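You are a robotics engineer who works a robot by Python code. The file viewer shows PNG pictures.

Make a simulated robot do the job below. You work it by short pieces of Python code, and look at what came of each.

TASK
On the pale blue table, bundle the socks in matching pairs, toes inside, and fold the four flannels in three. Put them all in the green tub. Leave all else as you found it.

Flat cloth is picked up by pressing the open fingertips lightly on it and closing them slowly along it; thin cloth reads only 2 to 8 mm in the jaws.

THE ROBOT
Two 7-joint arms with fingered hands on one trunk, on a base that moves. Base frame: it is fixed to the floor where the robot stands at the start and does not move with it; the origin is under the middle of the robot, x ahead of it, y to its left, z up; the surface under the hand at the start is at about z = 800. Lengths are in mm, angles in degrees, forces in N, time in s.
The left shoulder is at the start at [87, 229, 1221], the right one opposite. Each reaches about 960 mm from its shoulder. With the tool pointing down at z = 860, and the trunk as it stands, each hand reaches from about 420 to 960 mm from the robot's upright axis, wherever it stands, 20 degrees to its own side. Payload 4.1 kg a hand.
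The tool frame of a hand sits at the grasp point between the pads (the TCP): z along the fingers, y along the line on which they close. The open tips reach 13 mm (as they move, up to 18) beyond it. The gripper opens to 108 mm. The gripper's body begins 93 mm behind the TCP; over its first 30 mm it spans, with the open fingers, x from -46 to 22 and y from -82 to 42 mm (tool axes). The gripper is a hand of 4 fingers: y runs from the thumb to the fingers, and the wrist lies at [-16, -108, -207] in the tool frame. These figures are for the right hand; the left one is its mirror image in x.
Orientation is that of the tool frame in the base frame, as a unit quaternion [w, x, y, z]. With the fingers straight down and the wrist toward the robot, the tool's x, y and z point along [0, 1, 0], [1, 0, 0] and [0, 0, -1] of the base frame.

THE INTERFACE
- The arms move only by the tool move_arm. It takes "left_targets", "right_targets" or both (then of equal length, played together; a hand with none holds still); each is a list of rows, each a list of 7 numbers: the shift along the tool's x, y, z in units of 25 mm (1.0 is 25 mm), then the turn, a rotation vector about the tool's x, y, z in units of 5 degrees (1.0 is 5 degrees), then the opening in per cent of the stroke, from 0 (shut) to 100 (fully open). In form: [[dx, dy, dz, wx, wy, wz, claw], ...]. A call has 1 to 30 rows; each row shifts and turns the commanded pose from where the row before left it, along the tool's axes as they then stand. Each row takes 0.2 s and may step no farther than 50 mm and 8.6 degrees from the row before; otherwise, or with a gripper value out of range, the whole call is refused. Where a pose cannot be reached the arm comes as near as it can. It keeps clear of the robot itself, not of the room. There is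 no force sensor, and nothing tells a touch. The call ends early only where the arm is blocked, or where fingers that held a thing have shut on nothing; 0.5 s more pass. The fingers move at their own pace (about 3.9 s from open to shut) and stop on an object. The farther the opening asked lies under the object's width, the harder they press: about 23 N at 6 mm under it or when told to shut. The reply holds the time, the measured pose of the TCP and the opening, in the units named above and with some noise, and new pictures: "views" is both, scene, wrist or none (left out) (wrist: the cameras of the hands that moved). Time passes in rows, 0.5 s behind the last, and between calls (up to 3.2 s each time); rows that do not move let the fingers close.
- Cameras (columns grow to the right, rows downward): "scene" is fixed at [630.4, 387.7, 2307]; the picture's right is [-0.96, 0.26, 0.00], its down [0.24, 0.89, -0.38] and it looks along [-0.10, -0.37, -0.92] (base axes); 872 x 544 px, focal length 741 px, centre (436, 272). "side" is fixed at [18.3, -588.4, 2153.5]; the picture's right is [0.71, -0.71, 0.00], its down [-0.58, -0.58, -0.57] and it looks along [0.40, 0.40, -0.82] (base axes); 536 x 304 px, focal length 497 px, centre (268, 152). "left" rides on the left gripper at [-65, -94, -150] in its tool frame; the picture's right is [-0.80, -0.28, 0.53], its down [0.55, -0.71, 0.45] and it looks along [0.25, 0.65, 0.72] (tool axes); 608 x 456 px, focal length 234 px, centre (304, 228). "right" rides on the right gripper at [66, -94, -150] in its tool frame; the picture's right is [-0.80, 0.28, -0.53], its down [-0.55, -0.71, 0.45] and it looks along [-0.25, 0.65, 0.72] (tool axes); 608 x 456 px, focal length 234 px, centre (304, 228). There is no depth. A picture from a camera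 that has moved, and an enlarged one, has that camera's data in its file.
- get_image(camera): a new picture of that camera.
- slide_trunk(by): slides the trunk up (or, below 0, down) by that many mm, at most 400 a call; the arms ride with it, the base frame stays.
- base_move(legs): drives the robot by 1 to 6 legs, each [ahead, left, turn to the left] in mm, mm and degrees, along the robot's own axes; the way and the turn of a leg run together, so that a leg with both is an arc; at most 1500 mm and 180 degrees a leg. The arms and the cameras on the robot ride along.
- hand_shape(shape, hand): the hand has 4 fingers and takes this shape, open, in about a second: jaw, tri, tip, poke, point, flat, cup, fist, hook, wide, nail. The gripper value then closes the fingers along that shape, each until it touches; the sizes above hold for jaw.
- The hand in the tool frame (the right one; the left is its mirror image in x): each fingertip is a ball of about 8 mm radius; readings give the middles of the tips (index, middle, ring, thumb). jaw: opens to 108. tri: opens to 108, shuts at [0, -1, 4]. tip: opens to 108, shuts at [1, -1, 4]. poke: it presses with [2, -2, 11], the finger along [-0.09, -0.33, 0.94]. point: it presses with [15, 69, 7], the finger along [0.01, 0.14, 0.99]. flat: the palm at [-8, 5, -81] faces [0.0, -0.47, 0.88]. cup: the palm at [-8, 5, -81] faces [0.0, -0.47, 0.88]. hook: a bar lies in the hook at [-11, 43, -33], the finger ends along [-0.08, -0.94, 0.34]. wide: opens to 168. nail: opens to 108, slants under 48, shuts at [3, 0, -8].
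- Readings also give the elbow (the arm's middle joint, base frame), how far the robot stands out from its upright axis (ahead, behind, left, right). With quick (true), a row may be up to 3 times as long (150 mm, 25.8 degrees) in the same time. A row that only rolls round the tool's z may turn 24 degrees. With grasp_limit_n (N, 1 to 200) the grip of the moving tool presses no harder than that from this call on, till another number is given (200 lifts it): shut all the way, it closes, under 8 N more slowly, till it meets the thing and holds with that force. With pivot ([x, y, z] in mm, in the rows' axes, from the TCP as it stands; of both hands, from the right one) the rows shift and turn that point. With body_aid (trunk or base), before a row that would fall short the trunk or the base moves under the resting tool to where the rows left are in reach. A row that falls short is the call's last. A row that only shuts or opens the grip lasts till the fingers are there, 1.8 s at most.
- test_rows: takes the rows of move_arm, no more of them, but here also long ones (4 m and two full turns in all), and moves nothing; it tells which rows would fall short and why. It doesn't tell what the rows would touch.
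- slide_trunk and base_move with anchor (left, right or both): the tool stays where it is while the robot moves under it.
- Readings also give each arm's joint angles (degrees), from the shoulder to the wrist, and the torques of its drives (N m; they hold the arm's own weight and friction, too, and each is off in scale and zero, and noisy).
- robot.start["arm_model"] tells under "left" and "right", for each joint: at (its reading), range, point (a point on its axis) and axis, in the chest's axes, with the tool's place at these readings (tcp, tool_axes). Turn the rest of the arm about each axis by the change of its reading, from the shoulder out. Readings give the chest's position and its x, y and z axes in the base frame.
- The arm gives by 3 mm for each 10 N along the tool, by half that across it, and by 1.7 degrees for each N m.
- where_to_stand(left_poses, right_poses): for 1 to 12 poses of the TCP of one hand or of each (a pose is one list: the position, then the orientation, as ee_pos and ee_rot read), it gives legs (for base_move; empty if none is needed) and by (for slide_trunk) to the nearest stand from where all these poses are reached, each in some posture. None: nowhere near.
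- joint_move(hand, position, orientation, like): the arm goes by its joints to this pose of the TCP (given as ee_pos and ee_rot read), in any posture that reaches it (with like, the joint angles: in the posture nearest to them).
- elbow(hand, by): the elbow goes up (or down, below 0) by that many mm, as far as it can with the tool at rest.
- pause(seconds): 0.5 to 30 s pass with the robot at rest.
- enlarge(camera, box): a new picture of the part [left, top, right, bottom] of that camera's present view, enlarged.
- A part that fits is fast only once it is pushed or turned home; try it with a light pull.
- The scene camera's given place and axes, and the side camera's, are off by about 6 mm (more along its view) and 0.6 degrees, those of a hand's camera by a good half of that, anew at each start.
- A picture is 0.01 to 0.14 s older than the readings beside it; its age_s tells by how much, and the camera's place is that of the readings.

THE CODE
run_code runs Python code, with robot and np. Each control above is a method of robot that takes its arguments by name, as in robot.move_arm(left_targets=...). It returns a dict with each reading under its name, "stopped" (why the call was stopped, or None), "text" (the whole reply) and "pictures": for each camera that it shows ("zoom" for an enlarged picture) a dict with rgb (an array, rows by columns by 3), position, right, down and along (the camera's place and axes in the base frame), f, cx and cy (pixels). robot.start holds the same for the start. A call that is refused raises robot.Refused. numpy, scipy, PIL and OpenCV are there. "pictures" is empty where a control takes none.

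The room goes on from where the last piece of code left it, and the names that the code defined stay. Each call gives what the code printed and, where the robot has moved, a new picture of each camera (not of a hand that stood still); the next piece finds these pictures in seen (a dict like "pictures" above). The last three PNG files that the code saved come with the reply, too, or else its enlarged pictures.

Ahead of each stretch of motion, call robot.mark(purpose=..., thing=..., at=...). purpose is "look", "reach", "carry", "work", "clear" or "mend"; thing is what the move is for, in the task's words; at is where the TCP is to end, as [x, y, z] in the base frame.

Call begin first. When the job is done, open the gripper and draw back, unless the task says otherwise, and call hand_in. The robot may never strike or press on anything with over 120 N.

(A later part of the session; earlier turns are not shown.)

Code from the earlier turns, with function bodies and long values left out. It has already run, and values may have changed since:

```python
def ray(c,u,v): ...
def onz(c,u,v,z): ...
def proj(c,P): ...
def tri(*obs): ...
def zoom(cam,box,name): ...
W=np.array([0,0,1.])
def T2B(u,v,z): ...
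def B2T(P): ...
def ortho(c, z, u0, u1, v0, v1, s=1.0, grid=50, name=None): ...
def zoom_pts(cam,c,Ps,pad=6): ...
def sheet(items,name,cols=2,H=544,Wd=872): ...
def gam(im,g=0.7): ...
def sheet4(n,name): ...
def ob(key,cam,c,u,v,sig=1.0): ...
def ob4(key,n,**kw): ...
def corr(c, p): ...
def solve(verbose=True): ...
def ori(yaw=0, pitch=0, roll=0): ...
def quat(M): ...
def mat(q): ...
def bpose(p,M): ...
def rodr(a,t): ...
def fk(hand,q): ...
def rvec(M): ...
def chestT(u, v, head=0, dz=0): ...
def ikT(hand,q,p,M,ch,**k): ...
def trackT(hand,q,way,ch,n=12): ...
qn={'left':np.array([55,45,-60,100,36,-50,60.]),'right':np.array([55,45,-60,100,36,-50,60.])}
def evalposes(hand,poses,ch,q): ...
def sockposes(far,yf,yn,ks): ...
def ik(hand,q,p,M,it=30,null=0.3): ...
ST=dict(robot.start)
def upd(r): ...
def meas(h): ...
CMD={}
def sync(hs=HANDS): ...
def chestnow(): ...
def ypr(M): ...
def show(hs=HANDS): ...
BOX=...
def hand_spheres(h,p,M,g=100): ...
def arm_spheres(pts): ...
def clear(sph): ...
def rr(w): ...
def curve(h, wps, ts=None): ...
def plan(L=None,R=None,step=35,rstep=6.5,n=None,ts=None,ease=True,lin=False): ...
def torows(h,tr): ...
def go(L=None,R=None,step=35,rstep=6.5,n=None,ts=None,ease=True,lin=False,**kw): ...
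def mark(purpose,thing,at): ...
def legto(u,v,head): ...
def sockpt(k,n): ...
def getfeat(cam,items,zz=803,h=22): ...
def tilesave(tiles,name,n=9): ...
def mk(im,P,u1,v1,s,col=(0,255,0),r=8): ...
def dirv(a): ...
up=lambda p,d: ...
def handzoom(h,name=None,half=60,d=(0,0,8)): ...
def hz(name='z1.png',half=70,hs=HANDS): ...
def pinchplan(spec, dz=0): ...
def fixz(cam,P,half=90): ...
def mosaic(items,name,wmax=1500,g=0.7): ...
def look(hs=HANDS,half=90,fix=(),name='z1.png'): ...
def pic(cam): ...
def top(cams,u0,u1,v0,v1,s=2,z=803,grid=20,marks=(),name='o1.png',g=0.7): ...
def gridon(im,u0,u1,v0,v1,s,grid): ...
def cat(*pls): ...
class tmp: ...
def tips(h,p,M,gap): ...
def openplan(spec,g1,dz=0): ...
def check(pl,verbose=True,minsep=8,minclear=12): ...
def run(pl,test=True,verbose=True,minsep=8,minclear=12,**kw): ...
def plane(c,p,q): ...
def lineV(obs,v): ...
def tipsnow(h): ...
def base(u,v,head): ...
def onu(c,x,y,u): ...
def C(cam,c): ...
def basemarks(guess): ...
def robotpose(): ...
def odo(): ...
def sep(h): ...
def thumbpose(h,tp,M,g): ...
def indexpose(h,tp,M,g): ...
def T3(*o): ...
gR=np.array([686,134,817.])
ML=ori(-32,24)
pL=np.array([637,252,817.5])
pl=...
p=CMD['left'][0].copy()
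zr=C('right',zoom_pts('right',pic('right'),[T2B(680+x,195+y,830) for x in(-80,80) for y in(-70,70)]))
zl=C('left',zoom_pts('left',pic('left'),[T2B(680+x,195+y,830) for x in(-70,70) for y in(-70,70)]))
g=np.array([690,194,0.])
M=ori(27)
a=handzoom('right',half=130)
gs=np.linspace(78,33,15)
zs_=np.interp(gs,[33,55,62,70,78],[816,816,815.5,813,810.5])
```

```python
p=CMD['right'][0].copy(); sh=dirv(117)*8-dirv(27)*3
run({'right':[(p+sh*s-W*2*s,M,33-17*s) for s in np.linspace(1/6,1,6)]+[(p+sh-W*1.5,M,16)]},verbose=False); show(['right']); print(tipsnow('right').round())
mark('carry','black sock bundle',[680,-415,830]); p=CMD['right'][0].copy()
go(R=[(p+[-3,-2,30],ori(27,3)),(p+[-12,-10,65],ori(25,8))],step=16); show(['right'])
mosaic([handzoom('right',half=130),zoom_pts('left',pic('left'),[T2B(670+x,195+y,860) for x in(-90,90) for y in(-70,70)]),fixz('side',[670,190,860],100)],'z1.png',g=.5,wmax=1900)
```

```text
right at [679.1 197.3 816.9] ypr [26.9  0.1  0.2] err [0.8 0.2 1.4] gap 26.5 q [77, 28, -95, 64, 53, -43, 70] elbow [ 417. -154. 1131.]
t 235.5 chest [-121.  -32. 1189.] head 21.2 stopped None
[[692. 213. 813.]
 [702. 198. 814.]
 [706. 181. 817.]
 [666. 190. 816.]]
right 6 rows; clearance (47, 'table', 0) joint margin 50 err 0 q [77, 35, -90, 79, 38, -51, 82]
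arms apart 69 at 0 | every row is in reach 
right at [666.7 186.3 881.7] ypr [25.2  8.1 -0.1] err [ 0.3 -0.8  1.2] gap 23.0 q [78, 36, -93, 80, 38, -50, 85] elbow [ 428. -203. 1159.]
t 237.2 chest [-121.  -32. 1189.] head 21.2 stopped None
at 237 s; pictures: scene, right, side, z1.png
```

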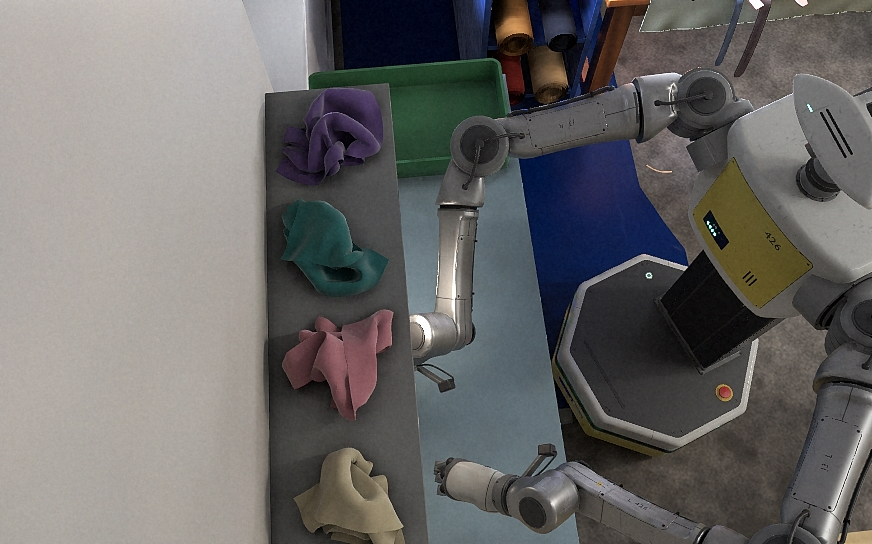

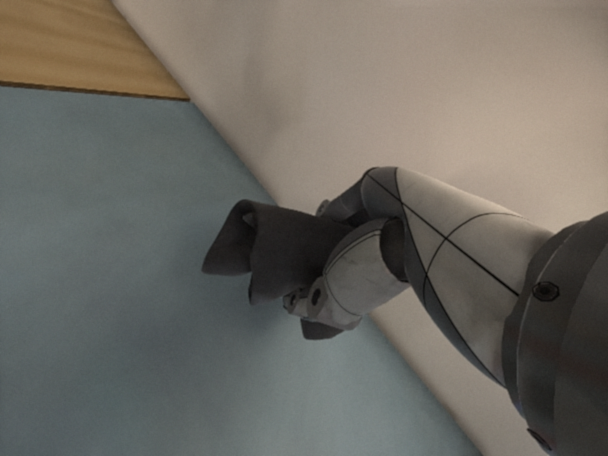

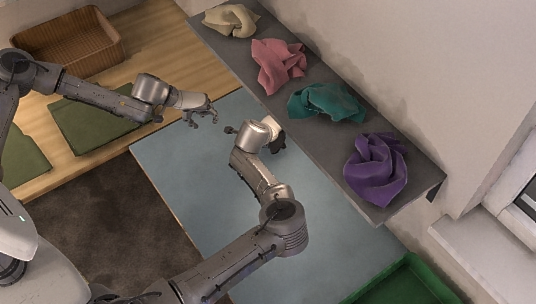

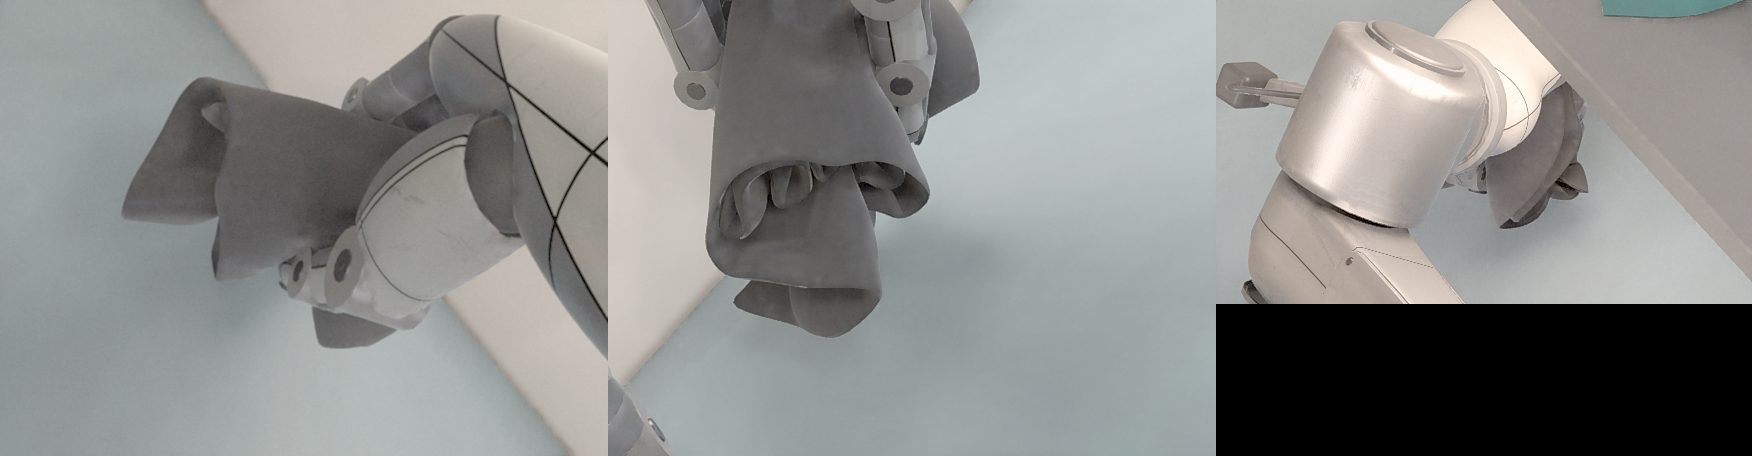

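```python
pl=plan(R=[([655,60,925],ori(20,15)),([655,-250,950],ori(8,20)),([675,-405,940],ori(2,19)),([688,-425,895],ori(0,15))],step=42)
run(pl); show(['right'])
mosaic([handzoom('right',half=150,d=(10,0,30)),fixz('side',[690,-420,850],110)],'z1.png',g=.55); top(['right','side'],560,800,-600,-320,s=2,z=807,g=.55)
```

```text
right 18 rows; clearance (35, 'sill', 15) joint margin 28 err 0 q [44, 95, -82, 95, 9, -22, 106]
arms apart 104 at 0 | every row is in reach 
right at [ 686.7 -425.2  896.5] ypr [-0.1 15.1 -0.1] err [-1.3 -0.2  1.5] gap 23.0 q [49, 96, -90, 93, 5, -20, 112] elbow [ 256. -551. 1237.]
t 241.8 chest [-122.  -35. 1189.] head 21.2 stopped None
at 242 s; pictures: scene, right, side, z1.png, o1.png
```

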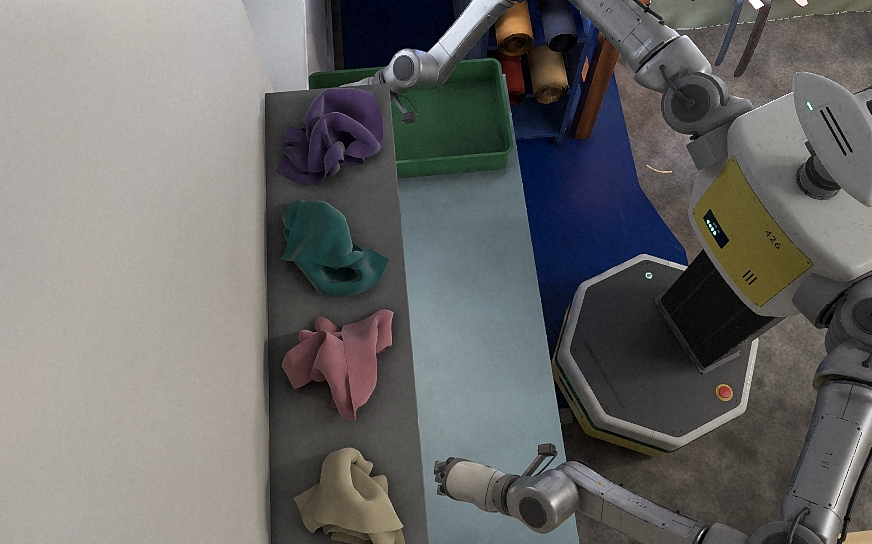

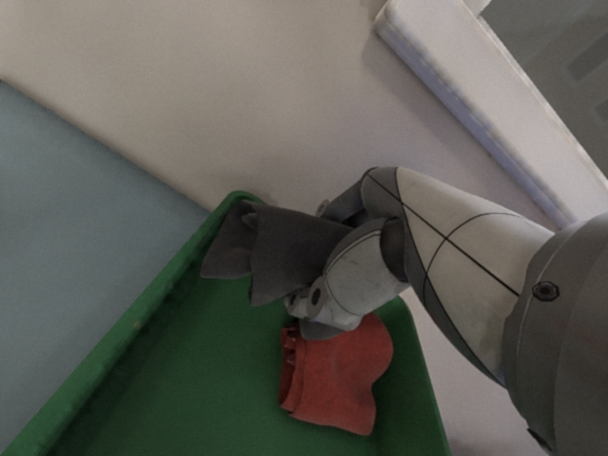

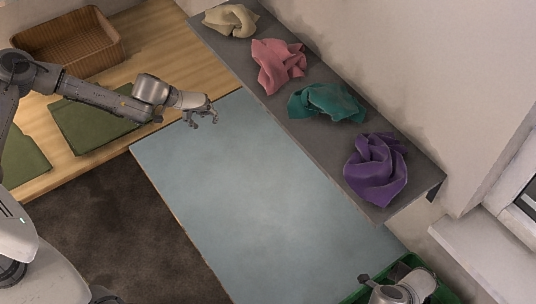

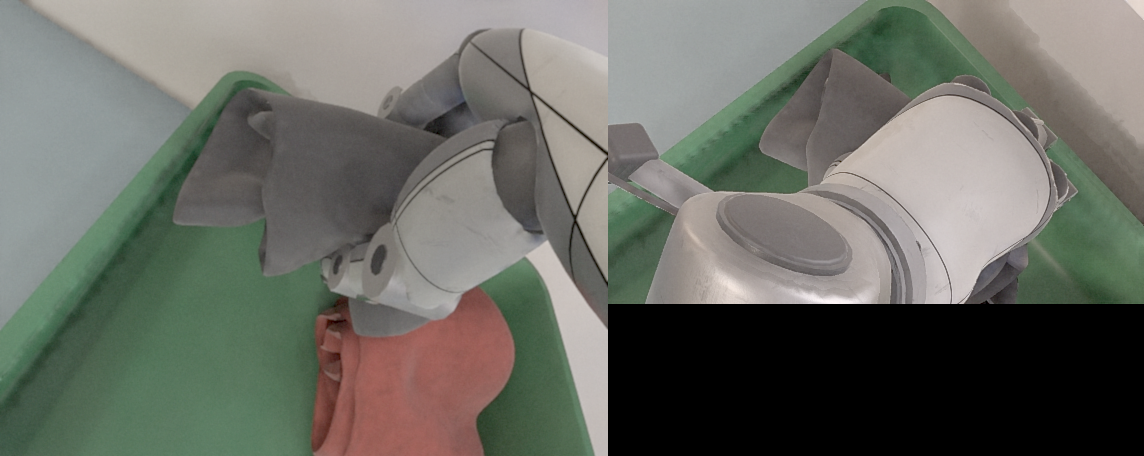

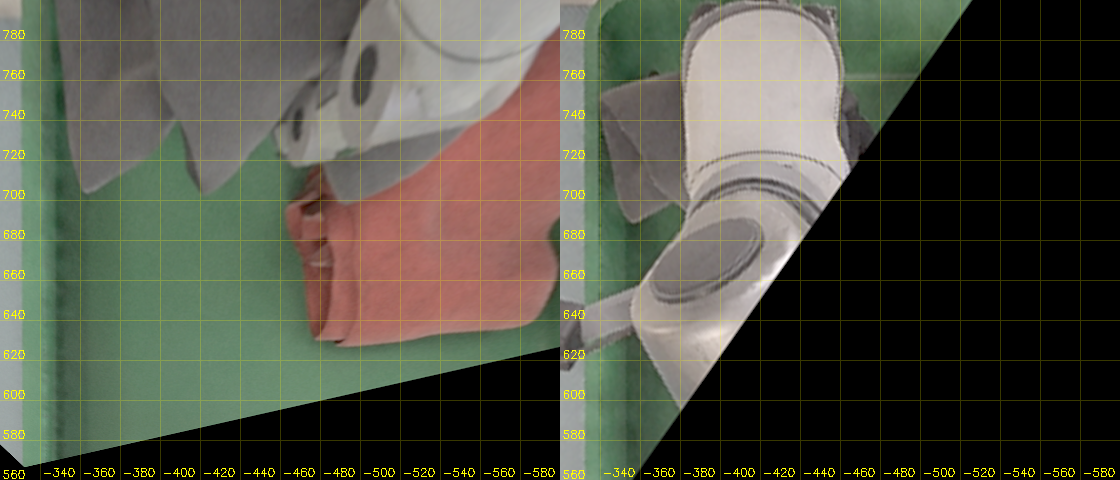

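```python
go(R=[([693,-426,860],ori(0,11)),([696,-424,832],ori(0,8)),([696,-417,825],ori(0,8))],step=14); show(['right'])
mark('clear','black sock bundle',[640,-400,960]); p=CMD['right'][0].copy()
run({'right':[(p+np.array([-14,0,4])*s,ori(0,8),16+(56-16)*s) for s in np.linspace(1/11,1,11)]},verbose=False); show(['right']); print(tipsnow('right').round()); a=handzoom('right',half=130)
p=CMD['right'][0].copy()
go(R=[(p+[0,0,45],),([668,-415,925],ori(0,12)),([615,-440,975],ori(5,10))],step=28); show(['right'])
mosaic([a,zoom_pts('right',pic('right'),[T2B(690+x,-450+y,830) for x in(-70,70) for y in(-110,110)]),fixz('side',[690,-420,850],100)],'z1.png',g=.55,wmax=1800)
```

```text
right 7 rows; clearance (13, 'tubF', 5) joint margin 51 err 0 q [51, 87, -93, 87, 19, -20, 100]
arms apart 632 at 6 | every row is in reach 
right at [ 695.3 -417.1  824.4] ypr [0.  8.3 0.2] err [-0.7 -0.1 -0.6] gap 23.0 q [50, 87, -95, 85, 15, -17, 105] elbow [ 290. -529. 1199.]
t 248.0 chest [-122.  -35. 1189.] head 21.2 stopped None
right at [ 681.7 -417.5  828.6] ypr [0.  8.3 0.2] err [-0.3 -0.5 -0.4] gap 79.9 q [49, 89, -93, 88, 13, -18, 106] elbow [ 281. -536. 1205.]
t 250.7 chest [-122.  -35. 1189.] head 21.2 stopped None
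[[ 729. -408.  832.]
 [ 729. -426.  831.]
 [ 729. -446.  835.]
 [ 636. -422.  818.]]
right 8 rows; clearance (16, 'tubF', 0) joint margin 32 err 0 q [61, 111, -95, 112, 34, -21, 81]
arms apart 628 at 3 | every row is in reach 
right at [ 614.4 -440.3  973.9] ypr [ 4.8 10.1  0.3] err [-0.6 -0.3 -1.1] gap 96.7 q [64, 111, -100, 110, 31, -18, 84] elbow [ 184. -574. 1307.]
t 252.9 chest [-122.  -35. 1190.] head 21.2 stopped None
at 253 s; pictures: scene, right, side, z1.png
```

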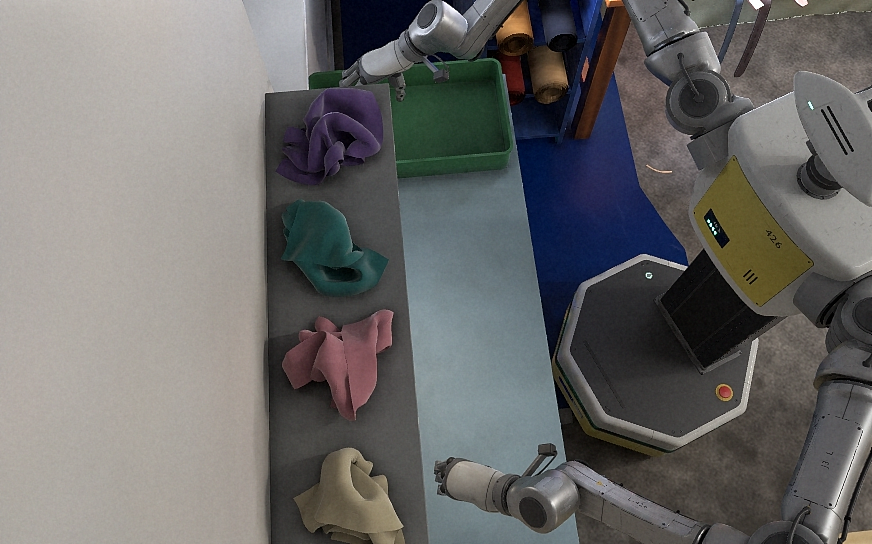

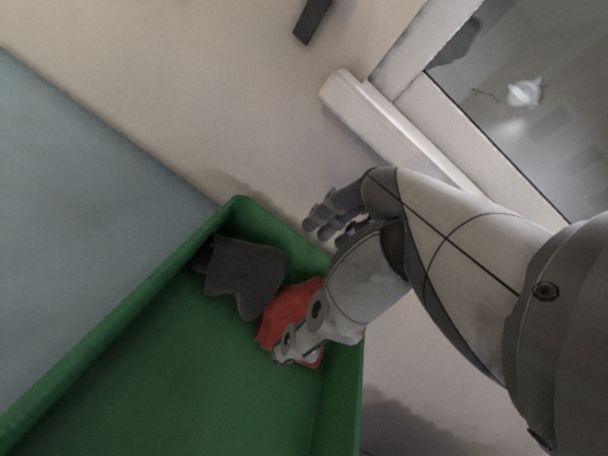

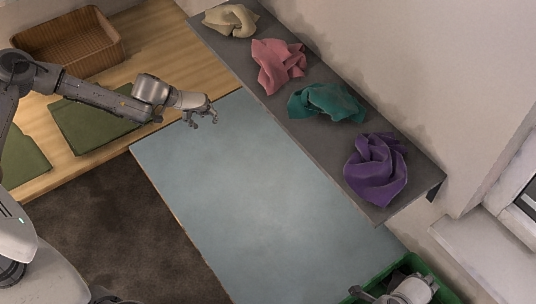

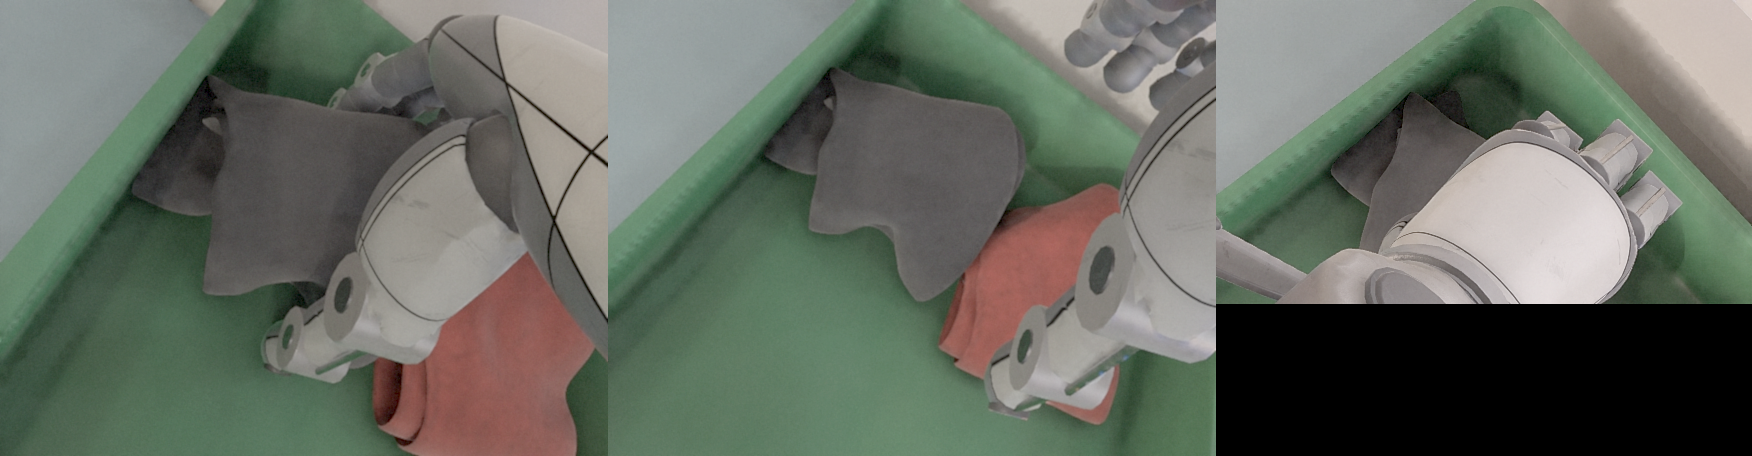

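```python
def best(hand,poses,ch):
    o=evalposes(hand,poses,ch,qn[hand]); return [round(x[0]) for x in o]
for ub in (-190,-130):
  for dz in (60,150,240):
    ch=chestT(ub,0,0,dz)
    print('stand',ub,dz,'shelf',best('left',[([630,v,1213],ori(y)) for v,y in((20,10),(200,0),(120,-40))]+[([750,150,1213],ori(0)),([750,100,1213],ori(-60))],ch),
      'hang',best('left',[([430,50,1330],ori(-30,30)),([400,130,1100],ori(-20,45)),([280,130,1100],ori(-20,45))],ch),
      'table',best('left',[([u,130,813],ori(y)) for u,y in((320,0),(320,-45),(450,0),(600,0),(600,45))],ch),'edge',best('left',[([300,130,803],ori(0,80)),([300,130,803],ori(-40,80))],ch))
for dz in (60,150):
  for ub,vb,hd in ((-30,-150,-50),(-100,-200,-40),(-60,-250,-30),(-120,-250,-45),(-60,-100,-60)):
    ch=chestT(ub,vb,hd,dz)
    print(dz,ub,vb,hd,'tub L',best('left',[([595,v,z],ori(-90,p)) for v,z,p in((-370,930,20),(-445,820,10),(-565,820,30))],ch),'R',best('right',[([360,v,z],ori(y,p)) for y in(-90,-60) for v,z,p in((-370,930,20),(-445,820,10),(-565,820,30))],ch))
```

```text
stand -190 60 shelf [33, 41, 47, -38, -101] hang [15, 8, -35] table [20, 22, 41, 51, 33] edge [34, 32]
stand -190 150 shelf [35, 45, 54, -25, -93] hang [11, 17, 2] table [34, 34, 52, 42, 25] edge [20, 30]
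stand -190 240 shelf [38, 49, 61, -26, -96] hang [12, 30, 16] table [51, 50, 47, -7, -53] edge [-12, -14]
stand -130 60 shelf [31, 39, 48, 43, -35] hang [5, 0, -67] table [13, 14, 31, 52, 23] edge [33, 32]
stand -130 150 shelf [32, 42, 54, 48, -28] hang [1, 9, -12] table [28, 27, 44, 49, 35] edge [23, 30]
stand -130 240 shelf [33, 45, 54, 53, -24] hang [1, 22, 12] table [44, 43, 50, 39, 24] edge [-3, 14]
60 -30 -150 -50 tub L [26, 41, 61] R [-34, 2, 12, 3, 13, 30]
60 -100 -200 -40 tub L [37, 54, 58] R [-56, 0, 8, 0, 10, 26]
60 -60 -250 -30 tub L [34, 49, 56] R [-60, 0, 6, 0, 12, 25]
60 -120 -250 -45 tub L [43, 33, 64] R [-86, -15, 1, -10, 10, 17]
60 -60 -100 -60 tub L [32, 45, 66] R [-34, 5, 8, 7, 19, 25]
150 -30 -150 -50 tub L [37, 54, 63] R [-8, 8, 12, 11, 22, 29]
150 -100 -200 -40 tub L [48, 35, 43] R [-31, 6, 9, 7, 18, 25]
150 -60 -250 -30 tub L [43, 34, 52] R [-34, 3, 10, 4, 18, 28]
150 -120 -250 -45 tub L [51, 40, 52] R [-61, 0, 0, 0, 9, 16]
150 -60 -100 -60 tub L [42, 58, 58] R [-10, 4, 3, 10, 17, 21]
at 253 s; pictures: none, as the robot has not moved
```

```python
show(['left','right'])
print(BOX)
r=robot.get_image(camera='scene'); 
from PIL import Image
Image.fromarray(r['pictures']['scene']['rgb']).save('scene_now.png')
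r=robot.get_image(camera='side'); 
Image.fromarray(r['pictures']['side']['rgb']).save('side_now.png')
```

```text
left at [517.3 340.4 915.6] ypr [-21.8  10.1  -0. ] err [-2.7  0.4  0.6] gap 44.7 q [84, 55, -102, 99, 51, -18, 49] elbow [  97.  523. 1231.]
right at [ 614.4 -440.3  973.9] ypr [ 4.8 10.1  0.3] err [-0.6 -0.3 -1.1] gap 96.7 q [64, 111, -100, 110, 31, -18, 84] elbow [ 184. -574. 1307.]
t 252.9 chest [-122.  -35. 1190.] head 21.2 stopped None
{'shelf': ([583, -316, 1176], [810, 520, 1203]), 'wall': ([802, -2000, 0], [900, 2000, 2500]), 'table': ([296, -620, 760], [802, 495, 799]), 'wood': ([-500, 490, 760], [802, 1300, 800]), 'tubL': ([325, -347, 800], [770, -333, 886]), 'tubR': ([325, -595, 800], [770, -581, 886]), 'tubN': ([323, -595, 800], [337, -333, 886]), 'tubF': ([758, -595, 800], [772, -333, 886]), 'sill': ([744, -1500, 1020], [810, -355, 1080])}
at 253 s; pictures: scene_now.png, side_now.png
```

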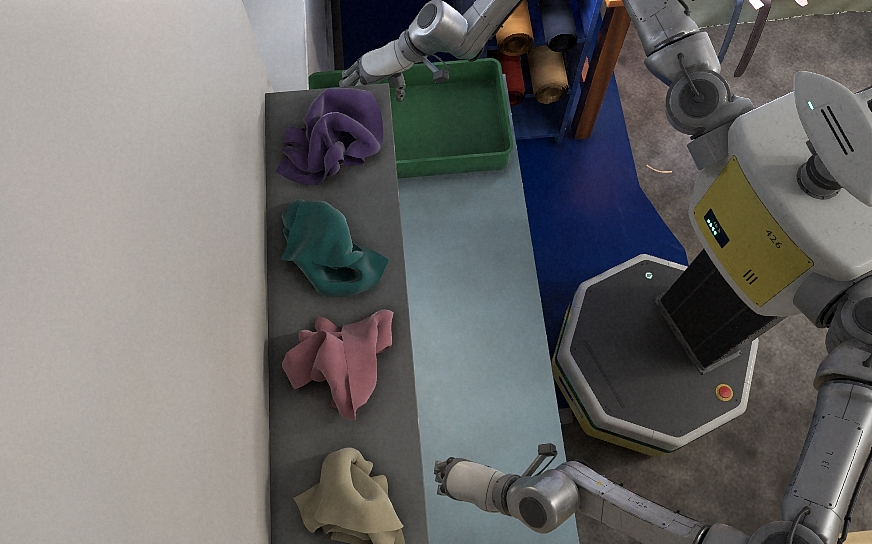

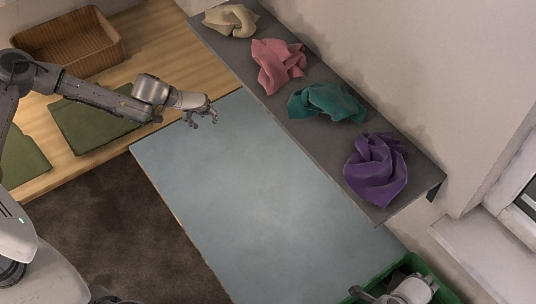

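```python
FL={'beige':(685,385),'pink':(690,185),'teal':(690,-15),'purple':(690,-220)}
for nm in ['teal','pink','purple']:
    u,v=FL[nm]
    it=[fixz('scene',(u,v,1215),half=130),fixz('side',(u,v,1215),half=150)]
    print(nm,[i['rgb'].shape for i in it],mosaic(it,f'fl_{nm}.png',wmax=1800))
```

```text
teal [(544, 872, 3), (304, 536, 3)] [(0, 0), (872, 0)]
pink [(544, 872, 3), (304, 536, 3)] [(0, 0), (872, 0)]
purple [(544, 872, 3), (304, 536, 3)] [(0, 0), (872, 0)]
at 253 s; pictures: fl_teal.png, fl_pink.png, fl_purple.png
```

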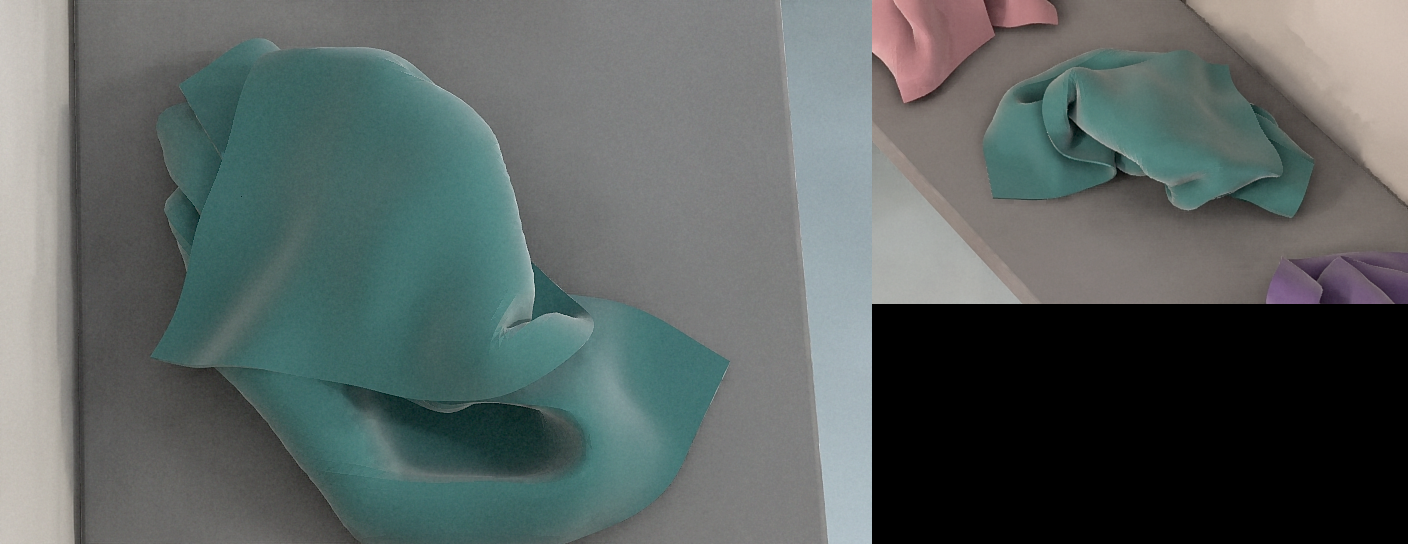

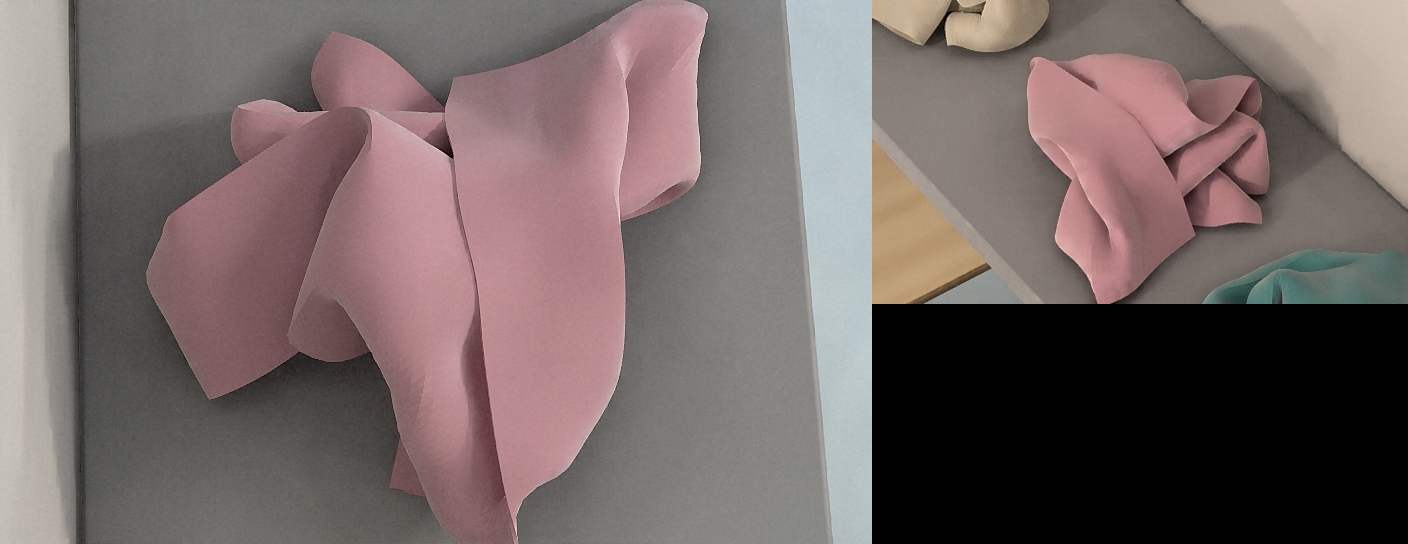

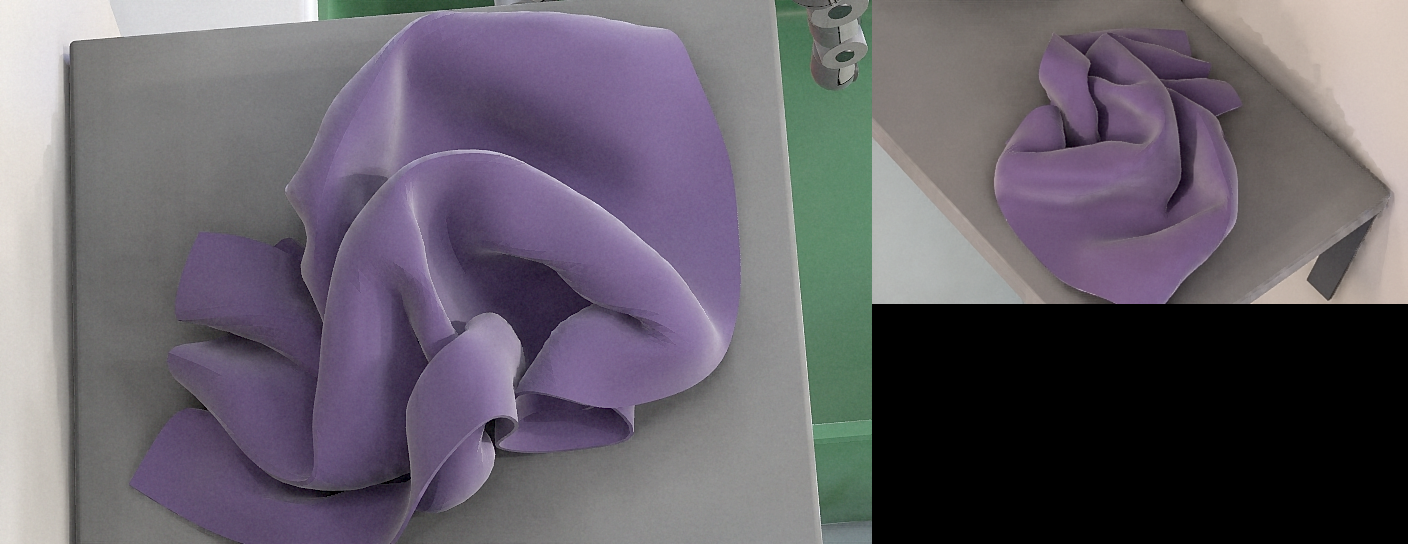

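```python
p,M=meas('left'); print([np.round(M.T@(t-p),1) for t in tipsnow('left')])
print({k:v for k,v in ST.items() if k not in('pictures','text')})
a=fixz('side',p+M@np.array([0,-20,-60]),half=150); b=fixz('scene',p+M@np.array([0,-20,-60]),half=150); c=handzoom('left',half=110,d=(0,0,-30))
print(mosaic([a,b,c],'hand.png',wmax=1500))
za=fixz('scene',(620,21,1202),half=70); zb=fixz('side',(620,21,1202),half=70); print(mosaic([za,zb],'t1.png',wmax=1500))
```

```text
[array([-0.6, 30.1,  3.2]), array([ 10. ,  -4.3, -51.5]), array([ 27.5,  -7.8, -60.2]), array([  2.9, -30.6,   3.1])]
{'stopped': None, 'clock': 252.9, 'left_ee_pos': [566.2, 250.8, 915.6], 'left_ee_rot': [0.077, 0.868, 0.489, 0.043], 'left_finger_gap': 44.7, 'left_shape': 'tip', 'left_fingertips': [[-0.6, 30.1, 3.2], [10.0, -4.3, -51.5], [27.5, -7.8, -60.2], [2.9, -30.6, 3.1]], 'left_joint angles': [83.7, 55.4, -102.3, 98.8, 51.3, -18.1, 49.4], 'left_joint torques': [25.87, 6.61, 9.35, -3.51, -1.03, 0.61, -0.29], 'left_elbow': [182.0, 500.0, 1231.0], 'right_ee_pos': [533.8, -535.2, 973.9], 'right_ee_rot': [0.063, 0.733, 0.675, 0.062], 'right_finger_gap': 96.7, 'right_shape': 'wide', 'right_fingertips': [[9.4, 53.7, 3.3], [-9.3, 54.4, 3.7], [-28.5, 54.5, 0.6], [-7.7, -54.5, 3.6]], 'right_joint angles': [63.8, 110.7, -99.5, 110.0, 31.1, -18.5, 83.8], 'right_joint torques': [11.29, 10.42, 8.31, -2.73, -0.46, 0.09, -0.04], 'right_elbow': [87.0, -596.0, 1307.0], 'trunk travel left (down, up)': [-695.0, 245.0], 'robot x, y, heading': [-128.9, -22.1, 11.7], 'stands out': [780.0, 290.0, 540.0, 690.0], 'chest position': [-126.2, -14.8, 1190.1], 'chest axes': [[0.9792, 0.2031, -0.0024], [-0.2031, 0.9791, -0.0065], [0.001, 0.0068, 1.0]], 'arm_model': {'left': {'at': [128.22, 57.18, -68.37, 107.49, 101.61, -98.04, 80.38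], 'range': [[-66.0, 170.0], [-23.0, 147.0], [-147.0, 147.0], [2.0, 144.0], [-164.0, 164.0], [-115.0, 115.0], [-172.0, 172.0]], 'point': [[67.6, 157.7, 0.4], [84.6, 220.7, 34.4], [153.6, 274.6, 108.8], [322.1, 372.8, 295.3], [347.6, 275.2, 339.8], [409.8, 66.1, 423.7], [443.0, 66.6, 379.9]], 'axis': [[0.0006, -0.9533, -0.3019], [-0.6202, -0.2372, 0.7477], [-0.6006, -0.4696, -0.6471], [0.7625, -0.0929, -0.6403], [-0.0489, 0.9785, -0.2002], [-0.7854, -0.1615, -0.5975], [-0.6041, -0.0101, 0.7968]], 'slides': [False, False, False, False, False, False, False], 'tcp': [518.6, 52.4, 216.9], 'tool_axes': [[-0.0015, 0.9999, 0.0115], [1.0, 0.0014, 0.0029], [0.0029, 0.0115, -0.9999]]}, 'right': {'at': [129.58, 93.46, -78.13, 98.14, -74.94, 97.35, -144.7], 'range': [[-66.0, 170.0], [-23.0, 147.0], [-147.0, 147.0], [2.0, 144.0], [-164.0, 164.0], [-115.0, 115.0], [-172.0, 172.0]], 'point': [[67.6, -173.6, -1.9], [84.2, -236.9, 31.8], [105.2, -338.7, 80.7], [172.9, -562.2, 215.9], [241.3, -528.3, 295.4], [339.0, -348.0, 407.7], [372.3, -347.5, 363.9]], 'axis': [[-0.0006, -0.9573, 0.2891], [0.6387, -0.2228, -0.7365], [0.1821, -0.8862, 0.4261], [-0.7789, 0.1345, 0.6126], [0.5684, 0.5644, 0.5987], [-0.4585, 0.8215, -0.3391], [0.6049, 0.009, -0.7963]], 'slides': [False, False, False, False, False, False, False], 'tcp': [448.0, -329.4, 201.4], 'tool_axes': [[0.002, 0.9999, 0.0128], [1.0, -0.0021, 0.0038], [0.0038, 0.0128, -0.9999]]}}, "left joints allow a turn about the tool's z of": [10.0, -160.0], "right joints allow a turn about the tool's z of": [130.0, -10.0], 'stopped in row 1 (right hand)': 'the held thing left the tool; the commanded pose is now the measured one', 'stopped in row 5 (left hand)': 'the held thing left the tool; the commanded pose is now the measured one'}
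[(0, 0), (536, 0), (0, 544)]
[(0, 0), (872, 0)]
at 253 s; pictures: hand.png, t1.png
```

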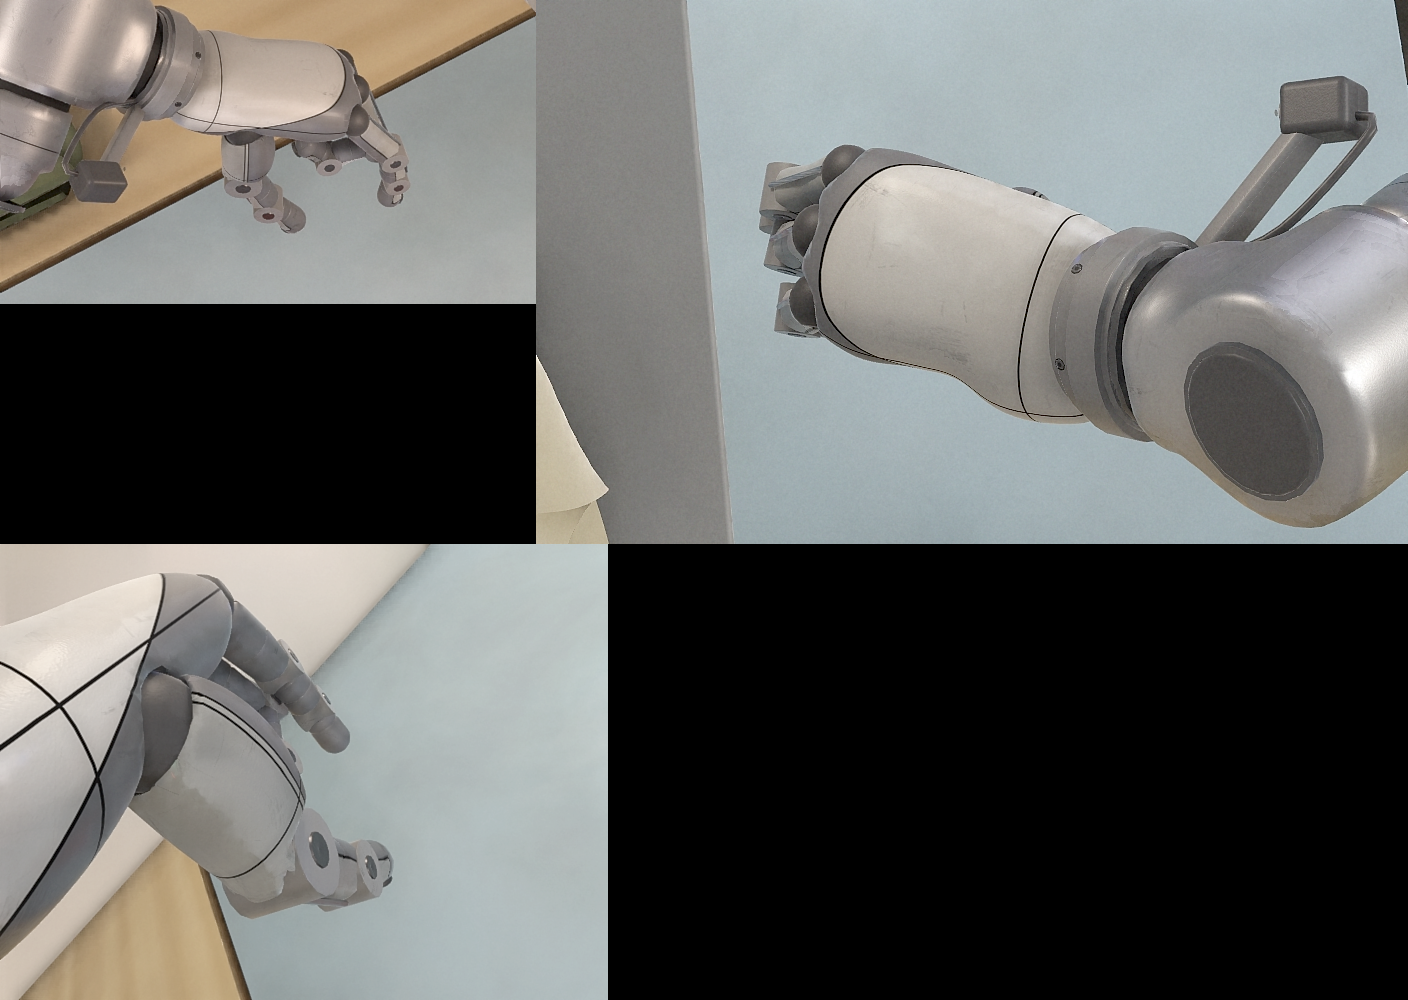

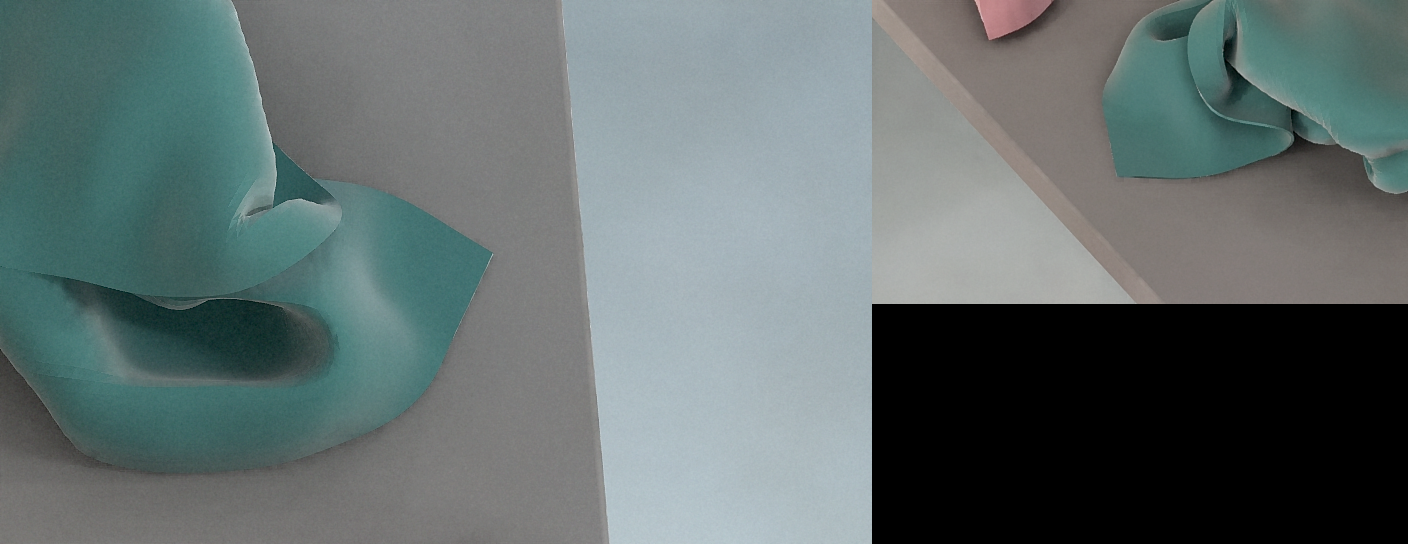

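```python
ca,cb=C('scene',za),C('side',zb)
print('t1',T3((ca,493,254),(cb,1117-872,177)))
for z in (1198,1200,1202): print(z,B2T(onz(ca,563,10,z)).round(1),B2T(onz(ca,608,530,z)).round(1),B2T(onz(cb,1163-872,303,z)).round(1),B2T(onz(cb,890-872,3,z)).round(1))
print('hump',B2T(onz(ca,360,290,1218)).round(),B2T(onz(ca,432,385,1206)).round(),B2T(onz(ca,390,197,1203)).round())
def P(u,v,z): return np.array([u,v,z],float)
def poses(h,vc):
    s=1 if h=='left' else -1
    return [(P(620,vc+s*20,1185),ori(-s*10,55)),(P(560,vc+s*20,1200),ori(-s*10,55)),(P(430,vc+s*20,1280),ori(-s*20,50)),(P(430,vc+s*40,980),ori(-s*30,45)),
            (P(400,vc+s*135,1120),ori(-s*10,45)),(P(280,vc+s*135,1000),ori(-s*10,35)),(P(280,vc+s*135,900),ori(-s*10,35)),(P(550,vc+s*135,830),ori(0,30)),(P(380,vc+s*135,820),ori(0,30)),
            (P(280,vc+s*135,798),ori(-s*10,55)),(P(450,vc+s*135,820),ori(0,0))]
for bu in(-130,-190,-250):
  for dz in(0,80,160,240):
    print(bu,dz,best('right',poses('right',0),chestT(bu,0,0,dz)))
```

```text
t1 (array([ 605.,   16., 1202.]), [0.0, 0.0])
1198 [ 580.3  -57.2 1198. ] [ 579.5   97.3 1198. ] [ 582.8  -43.9 1198. ] [ 584.   153.2 1198. ]
1200 [ 580.3  -56.2 1200. ] [ 579.4   98.  1200. ] [ 581.9  -45.1 1200. ] [ 583.   151.6 1200. ]
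1202 [ 580.3  -55.2 1202. ] [ 579.4   98.7 1202. ] [ 580.9  -46.2 1202. ] [ 582.1  150.1 1202. ]
hump [ 640.   31. 1218.] [ 623.   55. 1206.] [ 632.   -2. 1203.]
-130 0 [36, 25, 1, 12, -29, -86, -21, 40, 18, 29, 22]
-130 80 [40, 28, 1, 22, -19, -28, 11, 52, 31, 44, 32]
-130 160 [46, 33, 4, 35, 7, 8, 26, 46, 46, 33, 44]
-130 240 [45, 42, 10, 40, 18, 22, 41, 39, 48, 21, 52]
-190 0 [49, 36, 11, 21, 1, -44, 3, 50, 25, 33, 33]
-190 80 [50, 39, 11, 31, 7, 0, 16, 50, 38, 45, 42]
-190 160 [46, 44, 13, 43, 15, 12, 30, 42, 51, 32, 53]
-190 240 [41, 45, 18, 38, 25, 26, 46, 35, 44, 18, 49]
-250 0 [50, 48, 22, 31, 12, 0, 10, 52, 33, 39, 43]
-250 80 [46, 51, 21, 40, 16, 7, 22, 46, 45, 44, 50]
-250 160 [42, 47, 23, 48, 24, 18, 35, 37, 48, 29, 52]
-250 240 [36, 42, 28, 36, 34, 32, 51, 12, 41, 15, 45]
at 253 s; pictures: none, as the robot has not moved
```

```python
mark('reach','teal flannel',(610,20,1180))
r=upd(robot.base_move(legs=[legto(-220,20,0)],anchor='both')); sync(); show()
if r['stopped']: print(r['text'])
else:
    r=upd(robot.slide_trunk(by=170)); sync()
    r=upd(robot.hand_shape(shape='tip',hand='right')); sync(); CMD['right'][2]=100
    show(); odo(); print(CMD['left'][2],CMD['right'][2])
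```

```text
left at [517.2 336.4 915.5] ypr [-22.4  10.1  -0.1] err [0. 0. 0.] gap 44.7 q [75, 72, -97, 100, 45, -21, 58] elbow [ 112.  554. 1225.]
right at [ 609.6 -444.4  974.4] ypr [ 4.7 10.1  0.1] err [0. 0. 0.] gap 96.7 q [84, 67, -103, 73, 85, -22, 32] elbow [ 139. -485. 1256.]
t 256.3 chest [-220.   25. 1189.] head -0.3 stopped None
left at [ 517.   336.9 1085.3] ypr [-22.4  10.1   0. ] err [0. 0. 0.] gap 44.7 q [74, 72, -97, 100, 45, -21, 58] elbow [ 112.  554. 1394.]
right at [ 609.8 -444.3 1144.2] ypr [ 4.6 10.2  0. ] err [0. 0. 0.] gap 103.9 q [84, 67, -103, 73, 84, -22, 32] elbow [ 140. -486. 1425.]
t 259.9 chest [-220.   26. 1360.] head -0.2 stopped None
mark spacing 394.1 402.8
told minus true at (550,0): [ 0.5 -6.6  0. ] turn -0.31
42.0 100
at 260 s; pictures: scene, right, left, side, 763_zoom.png, 764_zoom.png
```

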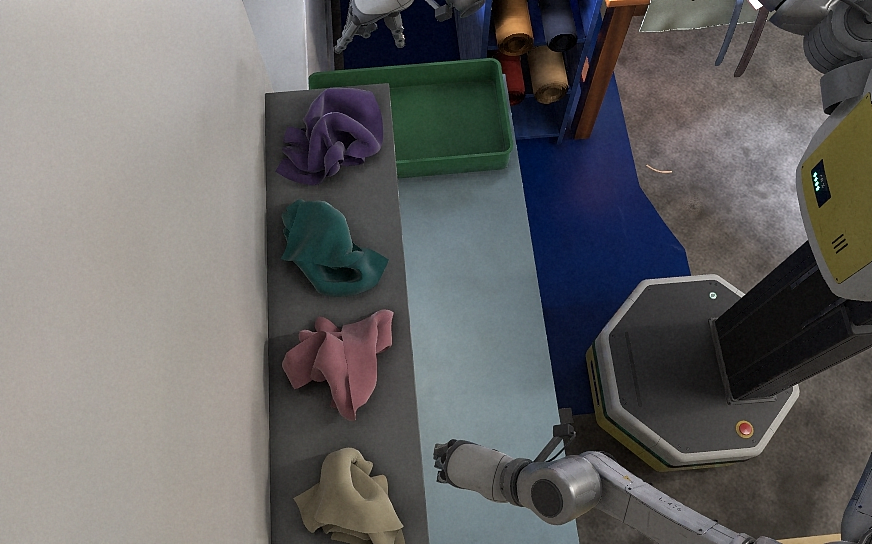

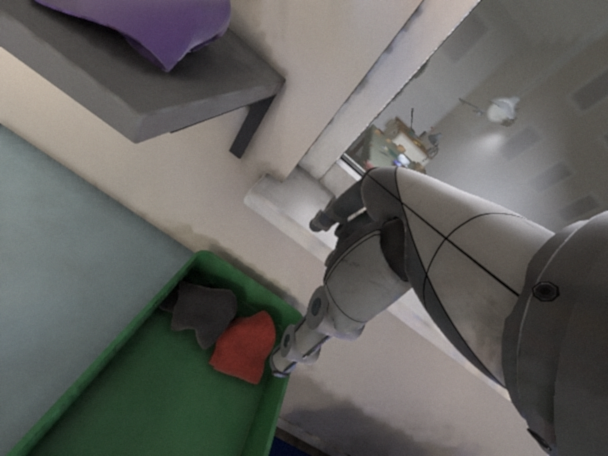

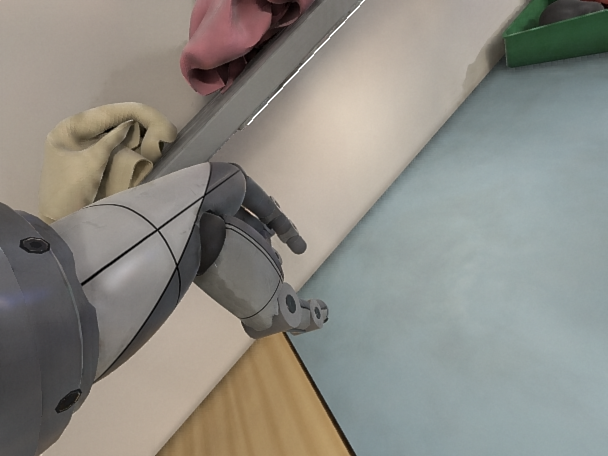

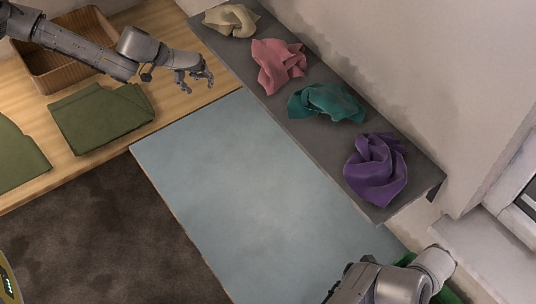

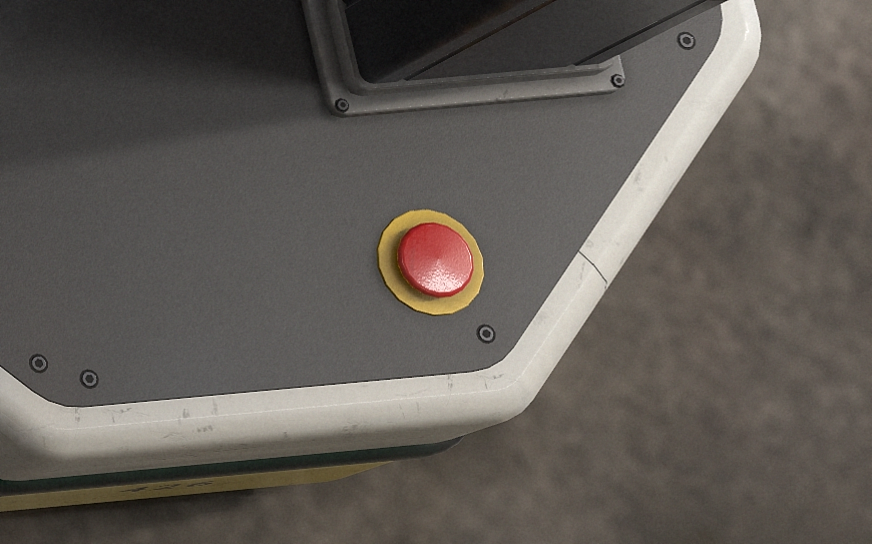

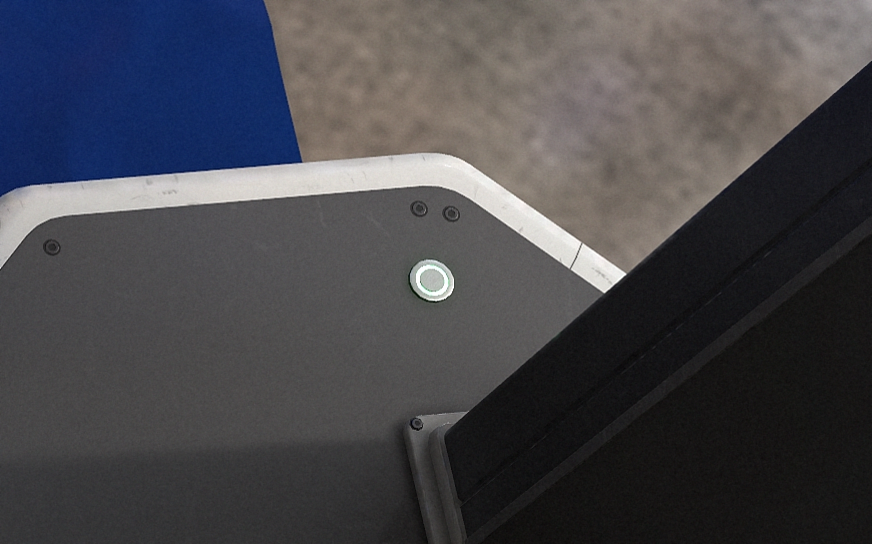

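```python
zp=robot.enlarge(camera='right',box=[0,0,260,195])['pictures']['zoom']
zs=robot.enlarge(camera='right',box=[140,260,310,390])['pictures']['zoom']
zbg=robot.enlarge(camera='left',box=[20,80,220,230])['pictures']['zoom']
zpk=robot.enlarge(camera='left',box=[160,0,330,127])['pictures']['zoom']
print(mosaic([zp,zs,zbg,zpk],'m.png',wmax=1300))
cp=C('right',zp)
za=fixz('scene',(620,15,1202),half=70); zb=fixz('side',(620,15,1202),half=70)
```

```text
[(0, 0), (608, 0), (0, 456), (608, 456)]
at 260 s; pictures: m.png
```

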